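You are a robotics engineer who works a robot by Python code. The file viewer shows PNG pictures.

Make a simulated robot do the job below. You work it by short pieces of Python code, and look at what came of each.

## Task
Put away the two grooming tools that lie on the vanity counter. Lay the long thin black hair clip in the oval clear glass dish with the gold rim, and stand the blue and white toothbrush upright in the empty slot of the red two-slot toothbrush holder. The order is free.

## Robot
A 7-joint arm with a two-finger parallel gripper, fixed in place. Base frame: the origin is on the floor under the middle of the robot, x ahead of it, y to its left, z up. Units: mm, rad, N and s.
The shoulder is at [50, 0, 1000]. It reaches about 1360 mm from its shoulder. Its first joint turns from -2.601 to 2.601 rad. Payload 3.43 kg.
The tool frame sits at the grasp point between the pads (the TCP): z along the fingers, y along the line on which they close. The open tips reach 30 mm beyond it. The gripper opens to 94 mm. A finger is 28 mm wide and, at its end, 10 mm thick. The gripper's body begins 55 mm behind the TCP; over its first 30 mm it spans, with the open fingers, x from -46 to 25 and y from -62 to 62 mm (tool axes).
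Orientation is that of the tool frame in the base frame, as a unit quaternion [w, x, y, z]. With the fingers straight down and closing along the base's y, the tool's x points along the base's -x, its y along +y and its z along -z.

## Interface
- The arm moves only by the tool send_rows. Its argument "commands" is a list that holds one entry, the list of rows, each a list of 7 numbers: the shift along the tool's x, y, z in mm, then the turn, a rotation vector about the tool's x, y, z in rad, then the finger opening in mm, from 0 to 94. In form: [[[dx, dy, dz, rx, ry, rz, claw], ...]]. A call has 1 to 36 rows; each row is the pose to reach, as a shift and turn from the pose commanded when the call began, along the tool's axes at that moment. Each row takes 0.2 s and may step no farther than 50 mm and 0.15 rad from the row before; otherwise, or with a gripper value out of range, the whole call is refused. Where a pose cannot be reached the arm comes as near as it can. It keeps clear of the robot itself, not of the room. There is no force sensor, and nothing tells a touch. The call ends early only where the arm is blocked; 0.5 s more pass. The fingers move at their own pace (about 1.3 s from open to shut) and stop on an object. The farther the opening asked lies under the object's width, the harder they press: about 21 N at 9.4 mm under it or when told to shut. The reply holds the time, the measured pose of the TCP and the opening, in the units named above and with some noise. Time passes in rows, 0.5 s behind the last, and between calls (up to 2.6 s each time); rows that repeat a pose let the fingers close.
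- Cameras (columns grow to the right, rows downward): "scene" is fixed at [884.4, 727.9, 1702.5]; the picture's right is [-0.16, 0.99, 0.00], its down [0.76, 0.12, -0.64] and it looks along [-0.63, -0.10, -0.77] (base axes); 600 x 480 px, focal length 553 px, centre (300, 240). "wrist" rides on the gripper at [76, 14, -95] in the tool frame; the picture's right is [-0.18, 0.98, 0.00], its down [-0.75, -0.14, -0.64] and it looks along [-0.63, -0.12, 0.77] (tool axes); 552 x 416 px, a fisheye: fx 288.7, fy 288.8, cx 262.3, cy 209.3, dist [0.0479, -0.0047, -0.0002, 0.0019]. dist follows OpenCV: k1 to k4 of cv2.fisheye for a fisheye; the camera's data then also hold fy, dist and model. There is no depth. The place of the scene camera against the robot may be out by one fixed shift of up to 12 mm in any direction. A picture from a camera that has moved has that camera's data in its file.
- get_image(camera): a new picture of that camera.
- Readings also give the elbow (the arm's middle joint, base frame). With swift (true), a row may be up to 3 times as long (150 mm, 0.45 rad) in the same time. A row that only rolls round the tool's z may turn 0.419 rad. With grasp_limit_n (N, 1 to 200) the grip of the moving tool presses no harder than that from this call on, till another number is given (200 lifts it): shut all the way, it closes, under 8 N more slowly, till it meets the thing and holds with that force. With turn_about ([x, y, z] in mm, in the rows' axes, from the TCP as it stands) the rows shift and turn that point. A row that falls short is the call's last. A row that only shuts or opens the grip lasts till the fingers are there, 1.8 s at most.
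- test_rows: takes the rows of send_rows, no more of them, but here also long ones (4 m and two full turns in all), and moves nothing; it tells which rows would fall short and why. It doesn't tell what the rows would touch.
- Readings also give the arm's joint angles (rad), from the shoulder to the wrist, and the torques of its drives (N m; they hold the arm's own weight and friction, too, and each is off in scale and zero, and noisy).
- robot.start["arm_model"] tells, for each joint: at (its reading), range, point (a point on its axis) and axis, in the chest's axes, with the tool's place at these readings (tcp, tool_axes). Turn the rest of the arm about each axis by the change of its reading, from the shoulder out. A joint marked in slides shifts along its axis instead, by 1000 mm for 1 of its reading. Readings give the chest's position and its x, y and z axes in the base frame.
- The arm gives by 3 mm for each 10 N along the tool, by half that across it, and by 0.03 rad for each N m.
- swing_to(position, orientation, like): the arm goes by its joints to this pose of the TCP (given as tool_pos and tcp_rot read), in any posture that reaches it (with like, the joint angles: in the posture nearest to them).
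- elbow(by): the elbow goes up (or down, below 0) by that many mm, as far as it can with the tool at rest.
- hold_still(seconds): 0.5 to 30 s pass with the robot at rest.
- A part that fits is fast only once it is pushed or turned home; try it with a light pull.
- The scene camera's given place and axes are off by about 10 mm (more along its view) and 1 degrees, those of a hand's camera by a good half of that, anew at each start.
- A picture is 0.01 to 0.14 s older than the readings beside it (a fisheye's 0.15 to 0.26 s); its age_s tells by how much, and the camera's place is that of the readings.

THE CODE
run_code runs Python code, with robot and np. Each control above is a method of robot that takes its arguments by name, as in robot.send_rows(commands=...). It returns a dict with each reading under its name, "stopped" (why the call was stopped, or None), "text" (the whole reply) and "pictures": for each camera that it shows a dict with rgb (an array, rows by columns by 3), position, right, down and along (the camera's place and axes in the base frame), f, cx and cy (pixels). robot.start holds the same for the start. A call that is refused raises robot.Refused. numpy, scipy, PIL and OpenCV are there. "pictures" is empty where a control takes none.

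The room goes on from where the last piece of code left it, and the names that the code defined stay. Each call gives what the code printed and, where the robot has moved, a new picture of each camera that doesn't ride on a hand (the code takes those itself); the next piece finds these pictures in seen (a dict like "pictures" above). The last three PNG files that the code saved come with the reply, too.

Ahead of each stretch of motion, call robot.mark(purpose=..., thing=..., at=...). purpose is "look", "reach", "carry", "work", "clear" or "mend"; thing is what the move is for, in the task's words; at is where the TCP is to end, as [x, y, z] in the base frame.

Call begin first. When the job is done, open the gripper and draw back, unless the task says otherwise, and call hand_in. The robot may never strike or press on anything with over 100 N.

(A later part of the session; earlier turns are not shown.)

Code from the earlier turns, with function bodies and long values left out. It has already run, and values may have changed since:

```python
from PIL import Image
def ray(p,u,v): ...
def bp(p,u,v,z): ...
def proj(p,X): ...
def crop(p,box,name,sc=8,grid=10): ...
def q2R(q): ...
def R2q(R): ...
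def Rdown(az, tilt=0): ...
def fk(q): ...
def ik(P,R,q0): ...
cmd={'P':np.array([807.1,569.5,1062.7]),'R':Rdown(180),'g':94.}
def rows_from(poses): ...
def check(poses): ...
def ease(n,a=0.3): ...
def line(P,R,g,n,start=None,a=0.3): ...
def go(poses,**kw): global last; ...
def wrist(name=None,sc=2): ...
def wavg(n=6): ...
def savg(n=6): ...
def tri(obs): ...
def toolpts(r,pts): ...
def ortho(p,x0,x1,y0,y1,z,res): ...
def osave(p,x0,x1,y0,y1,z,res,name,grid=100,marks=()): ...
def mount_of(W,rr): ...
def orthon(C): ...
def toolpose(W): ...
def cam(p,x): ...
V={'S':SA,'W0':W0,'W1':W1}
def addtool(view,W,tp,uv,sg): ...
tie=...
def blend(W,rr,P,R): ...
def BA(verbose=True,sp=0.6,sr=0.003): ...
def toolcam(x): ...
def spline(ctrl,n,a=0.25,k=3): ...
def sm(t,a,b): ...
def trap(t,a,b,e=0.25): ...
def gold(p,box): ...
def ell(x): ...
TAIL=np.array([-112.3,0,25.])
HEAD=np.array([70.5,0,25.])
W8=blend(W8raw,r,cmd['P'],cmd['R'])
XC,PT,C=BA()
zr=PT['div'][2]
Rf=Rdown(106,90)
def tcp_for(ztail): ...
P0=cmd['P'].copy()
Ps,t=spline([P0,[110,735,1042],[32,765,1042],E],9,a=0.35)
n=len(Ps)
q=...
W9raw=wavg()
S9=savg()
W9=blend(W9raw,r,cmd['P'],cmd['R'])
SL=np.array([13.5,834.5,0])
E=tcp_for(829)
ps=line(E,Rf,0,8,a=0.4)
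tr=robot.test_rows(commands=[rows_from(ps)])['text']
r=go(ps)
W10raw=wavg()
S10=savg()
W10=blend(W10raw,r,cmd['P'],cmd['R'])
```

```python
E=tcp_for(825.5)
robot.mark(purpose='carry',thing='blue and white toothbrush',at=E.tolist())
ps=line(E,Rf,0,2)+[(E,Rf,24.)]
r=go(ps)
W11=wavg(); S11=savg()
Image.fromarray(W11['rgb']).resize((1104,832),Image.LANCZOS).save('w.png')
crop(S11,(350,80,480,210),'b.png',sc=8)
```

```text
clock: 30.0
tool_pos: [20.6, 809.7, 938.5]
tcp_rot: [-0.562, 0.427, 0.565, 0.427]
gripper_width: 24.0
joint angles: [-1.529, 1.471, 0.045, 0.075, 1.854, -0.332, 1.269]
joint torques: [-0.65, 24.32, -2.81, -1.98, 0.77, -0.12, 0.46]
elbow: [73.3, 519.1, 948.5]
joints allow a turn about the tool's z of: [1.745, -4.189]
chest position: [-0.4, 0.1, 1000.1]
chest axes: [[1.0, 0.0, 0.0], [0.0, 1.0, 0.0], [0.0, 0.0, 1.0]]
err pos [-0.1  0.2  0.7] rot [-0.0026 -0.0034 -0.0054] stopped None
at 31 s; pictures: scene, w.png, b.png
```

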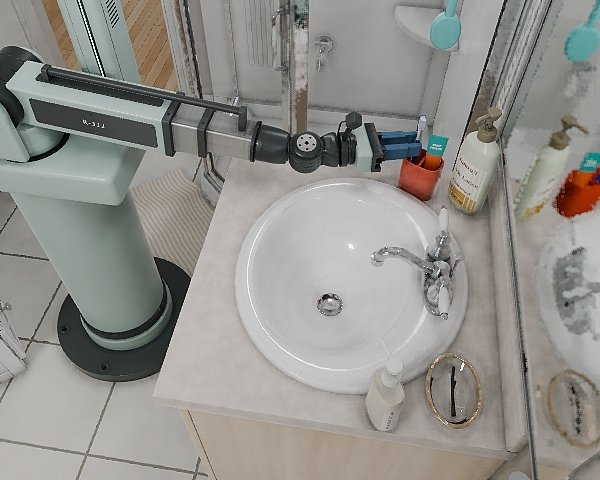

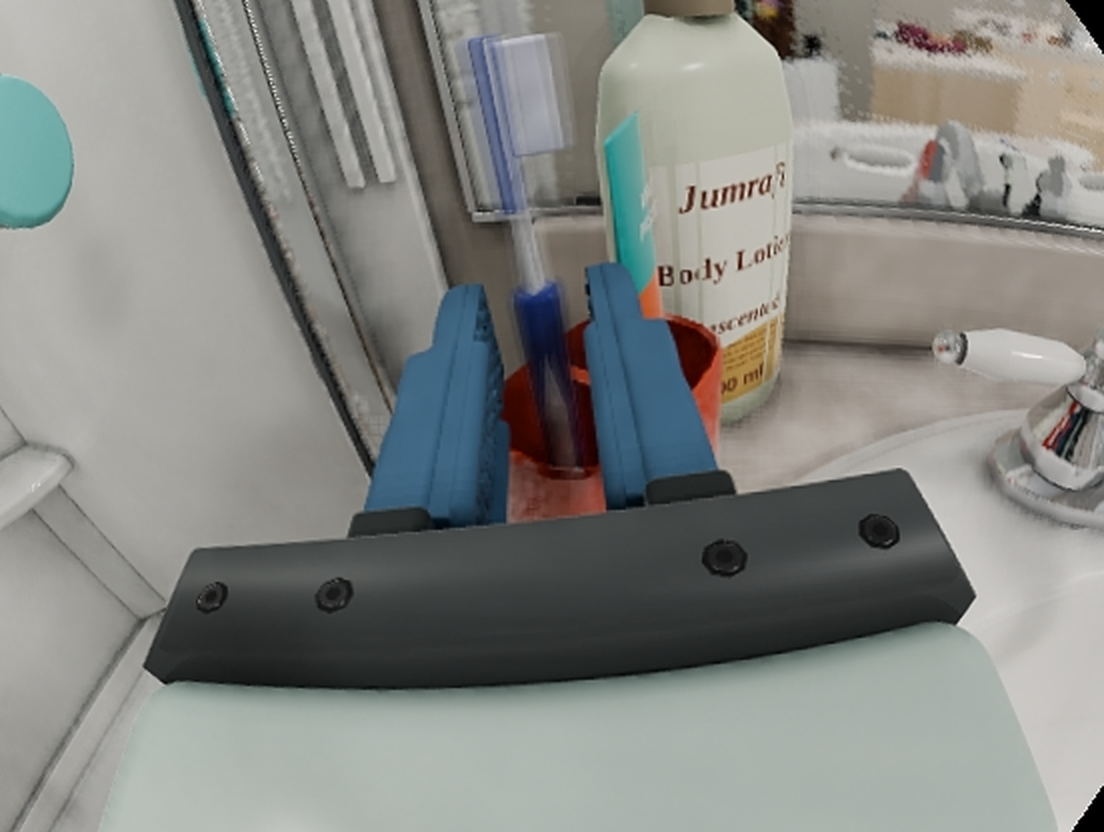

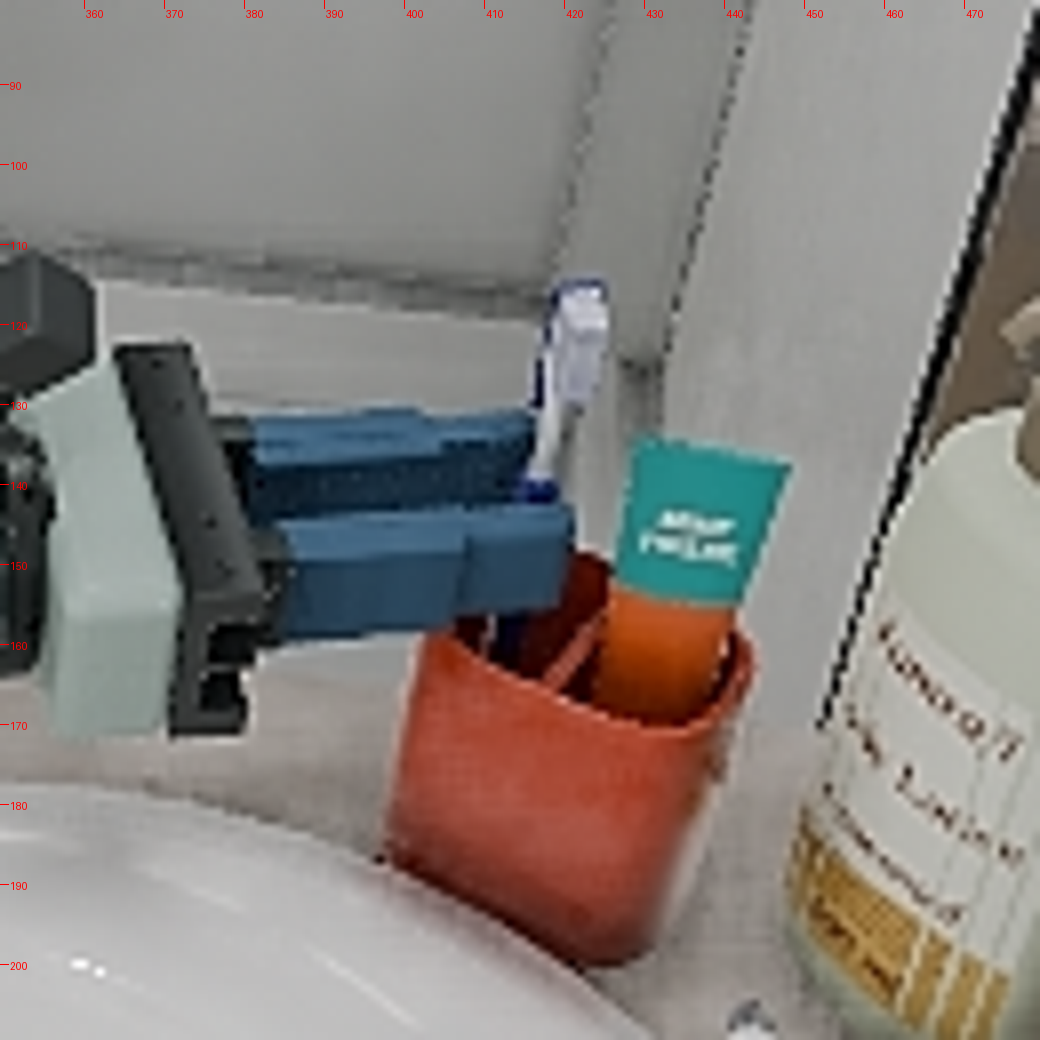

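```python
P0=cmd['P'].copy(); zt=Rf[:,2]; E=np.array([110,715,1010.])
Ps,t=spline([P0,P0-zt*45,P0-zt*85+[0,0,15],E],9,a=0.4)
n=len(Ps)
ps=[(P,Rf,24+70*trap((i+1)/n,0.35,1.0,0.1)) for i,P in enumerate(Ps)]
print(check(ps),[(np.round(P).tolist(),round(g)) for P,R,g in ps]); tr=robot.test_rows(commands=[rows_from(ps)])['text']; print(tr)
assert 'every row is in reach' in tr
robot.mark(purpose='clear',thing='blue and white toothbrush',at=E.tolist())
r=go(ps)
for _ in range(10): wrist()
W12raw=wavg(4); S12=savg(); W12=blend(W12raw,r,cmd['P'],cmd['R'])
Image.fromarray(W12['rgb']).resize((1104,832),Image.LANCZOS).save('w.png')
crop(S12,(370,80,510,220),'b.png',sc=8)
crop(S12,(350,325,530,460),'c.png',sc=7)
```

```text
(9, np.float64(29.8), 0) [([22.0, 806.0, 938.0], 24), ([25.0, 794.0, 939.0], 24), ([32.0, 774.0, 942.0], 24), ([45.0, 751.0, 952.0], 31), ([63.0, 734.0, 968.0], 45), ([83.0, 723.0, 986.0], 58), ([98.0, 718.0, 999.0], 71), ([107.0, 716.0, 1007.0], 85), ([110.0, 715.0, 1010.0], 94)]
every row is in reach
clock: 32.8
tool_pos: [110.1, 713.9, 1010.5]
tcp_rot: [-0.563, 0.426, 0.565, 0.426]
gripper_width: 93.9
joint angles: [-1.354, 1.592, 0.003, 0.031, 1.527, -0.496, 1.616]
joint torques: [-0.8, 21.46, 1.63, 1.18, 0.85, 0.06, 0.23]
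elbow: [142.6, 425.7, 1006.3]
joints allow a turn about the tool's z of: [1.396, -4.538]
chest position: [-0.4, 0.1, 1000.1]
chest axes: [[1.0, 0.0, 0.0], [0.0, 1.0, 0.0], [0.0, 0.0, 1.0]]
err pos [ 0.1 -1.1  0.5] rot [-0.0017 -0.0023 -0.0022] stopped None
at 33 s; pictures: scene, w.png, b.png, c.png
```

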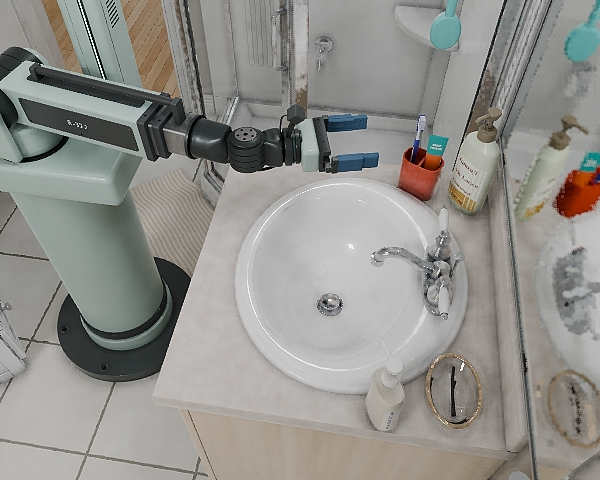

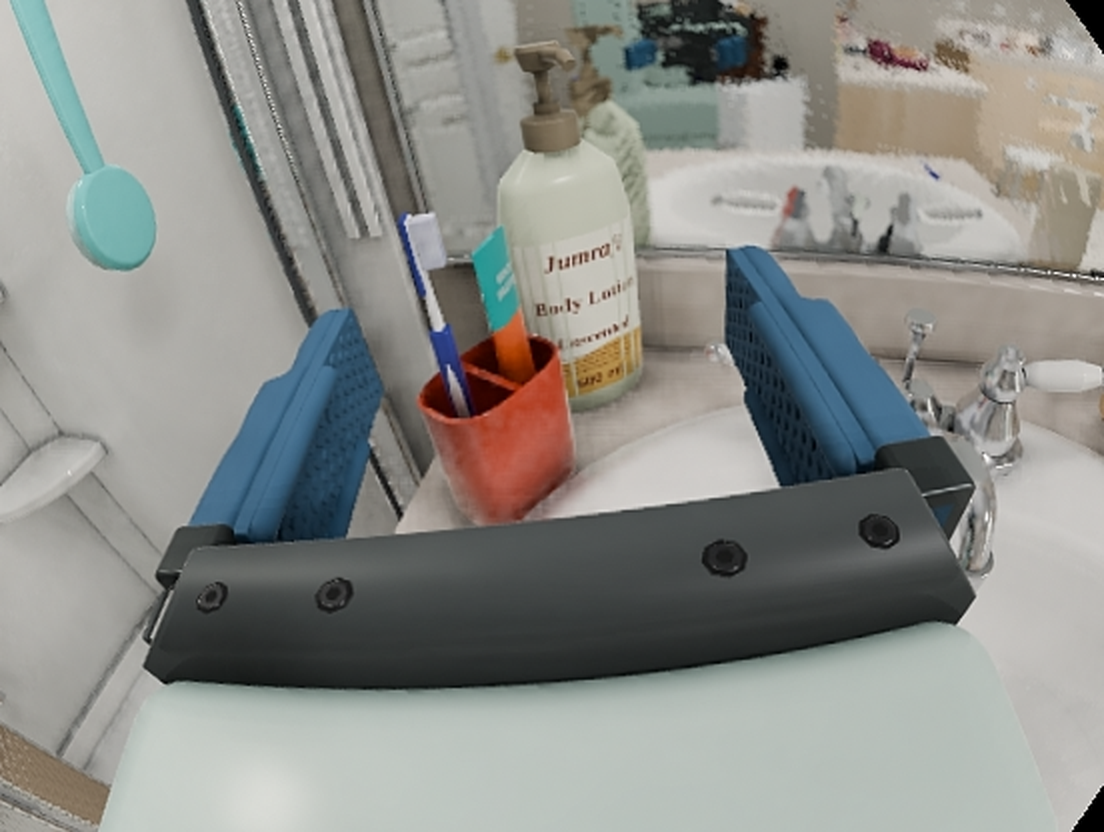

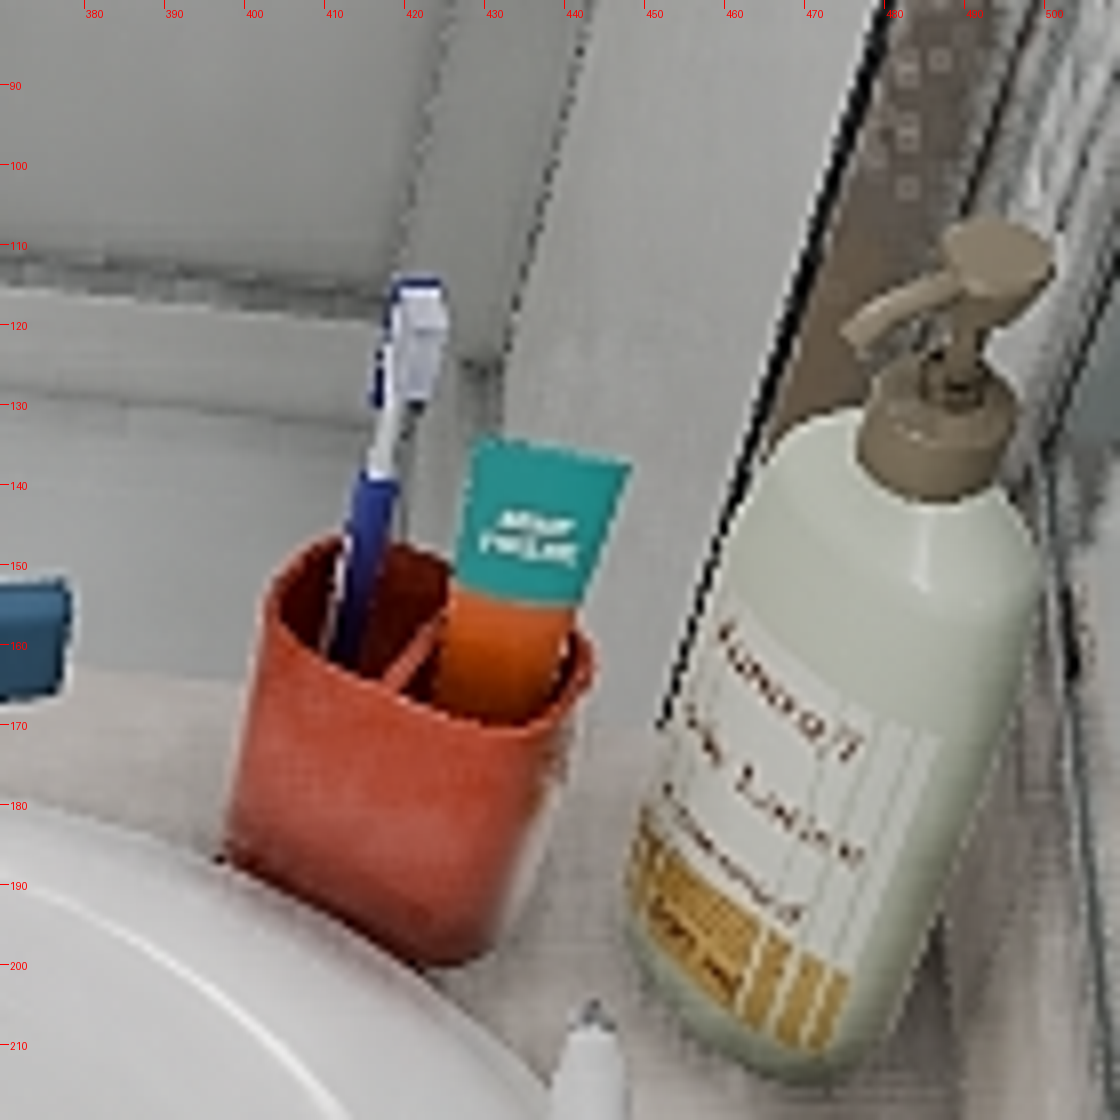

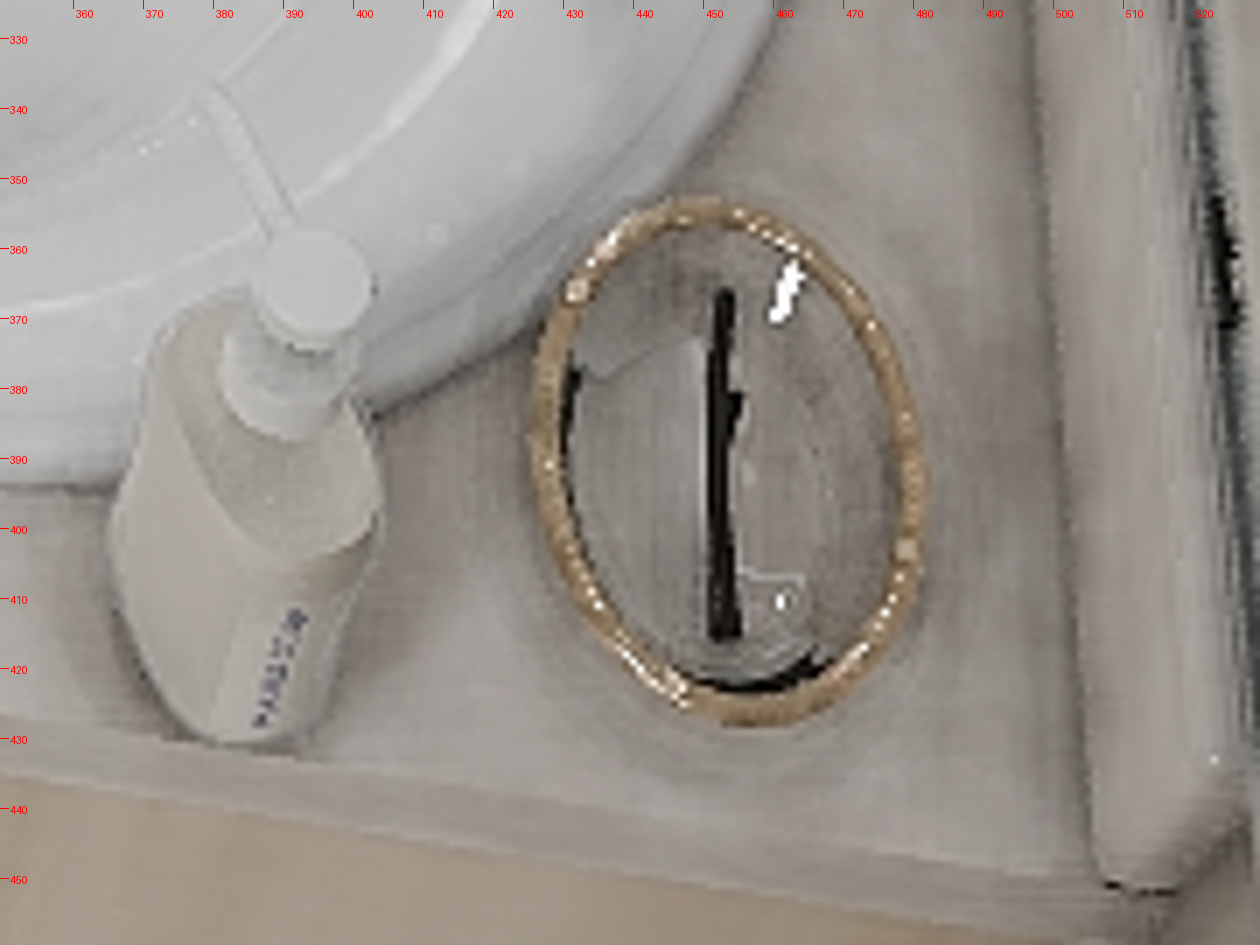

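```python
W13=wavg(4); S13=savg()
print('change',np.abs(W13['rgb'][100:215,190:245].astype(int)-W12raw['rgb'][100:215,190:245]).mean())
C12=cam(W12,XC)
a=tri([(C['S'],421.3,114.6),(C12,203.5,107.5)]); b=tri([(C['S'],416.3,139.3),(C12,220,164)]); print(a,b)
d=a[0]-b[0]; print('lean deg',np.degrees(np.arccos(d[2]/np.linalg.norm(d))))
crop(W13,(170,90,300,270),'a.png',sc=6)
```

```text
change 2.6233992094861662
(array([  16.8,  833. , 1011.5]), [1.8, 1.8]) (array([ 17.2, 833.8, 951.8]), [0.3, 0.3])
lean deg 0.8583428698182318
at 33 s; pictures: a.png
```

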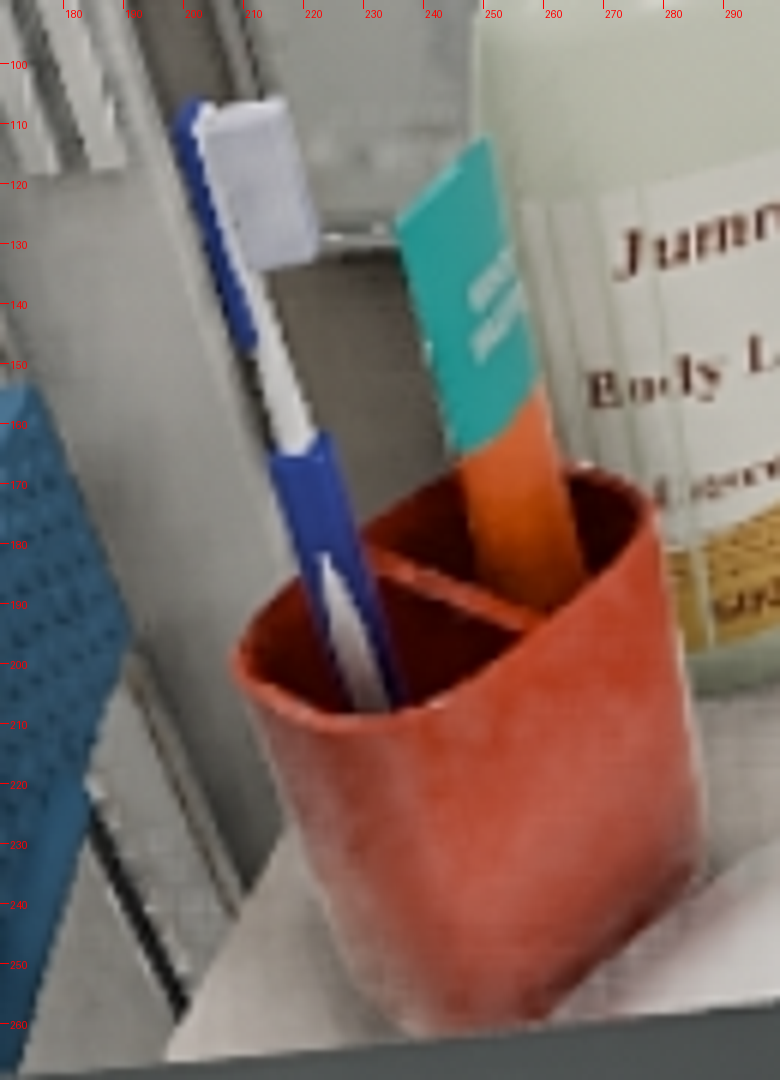

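Request:
hand_in()

```text
Handed in.
```

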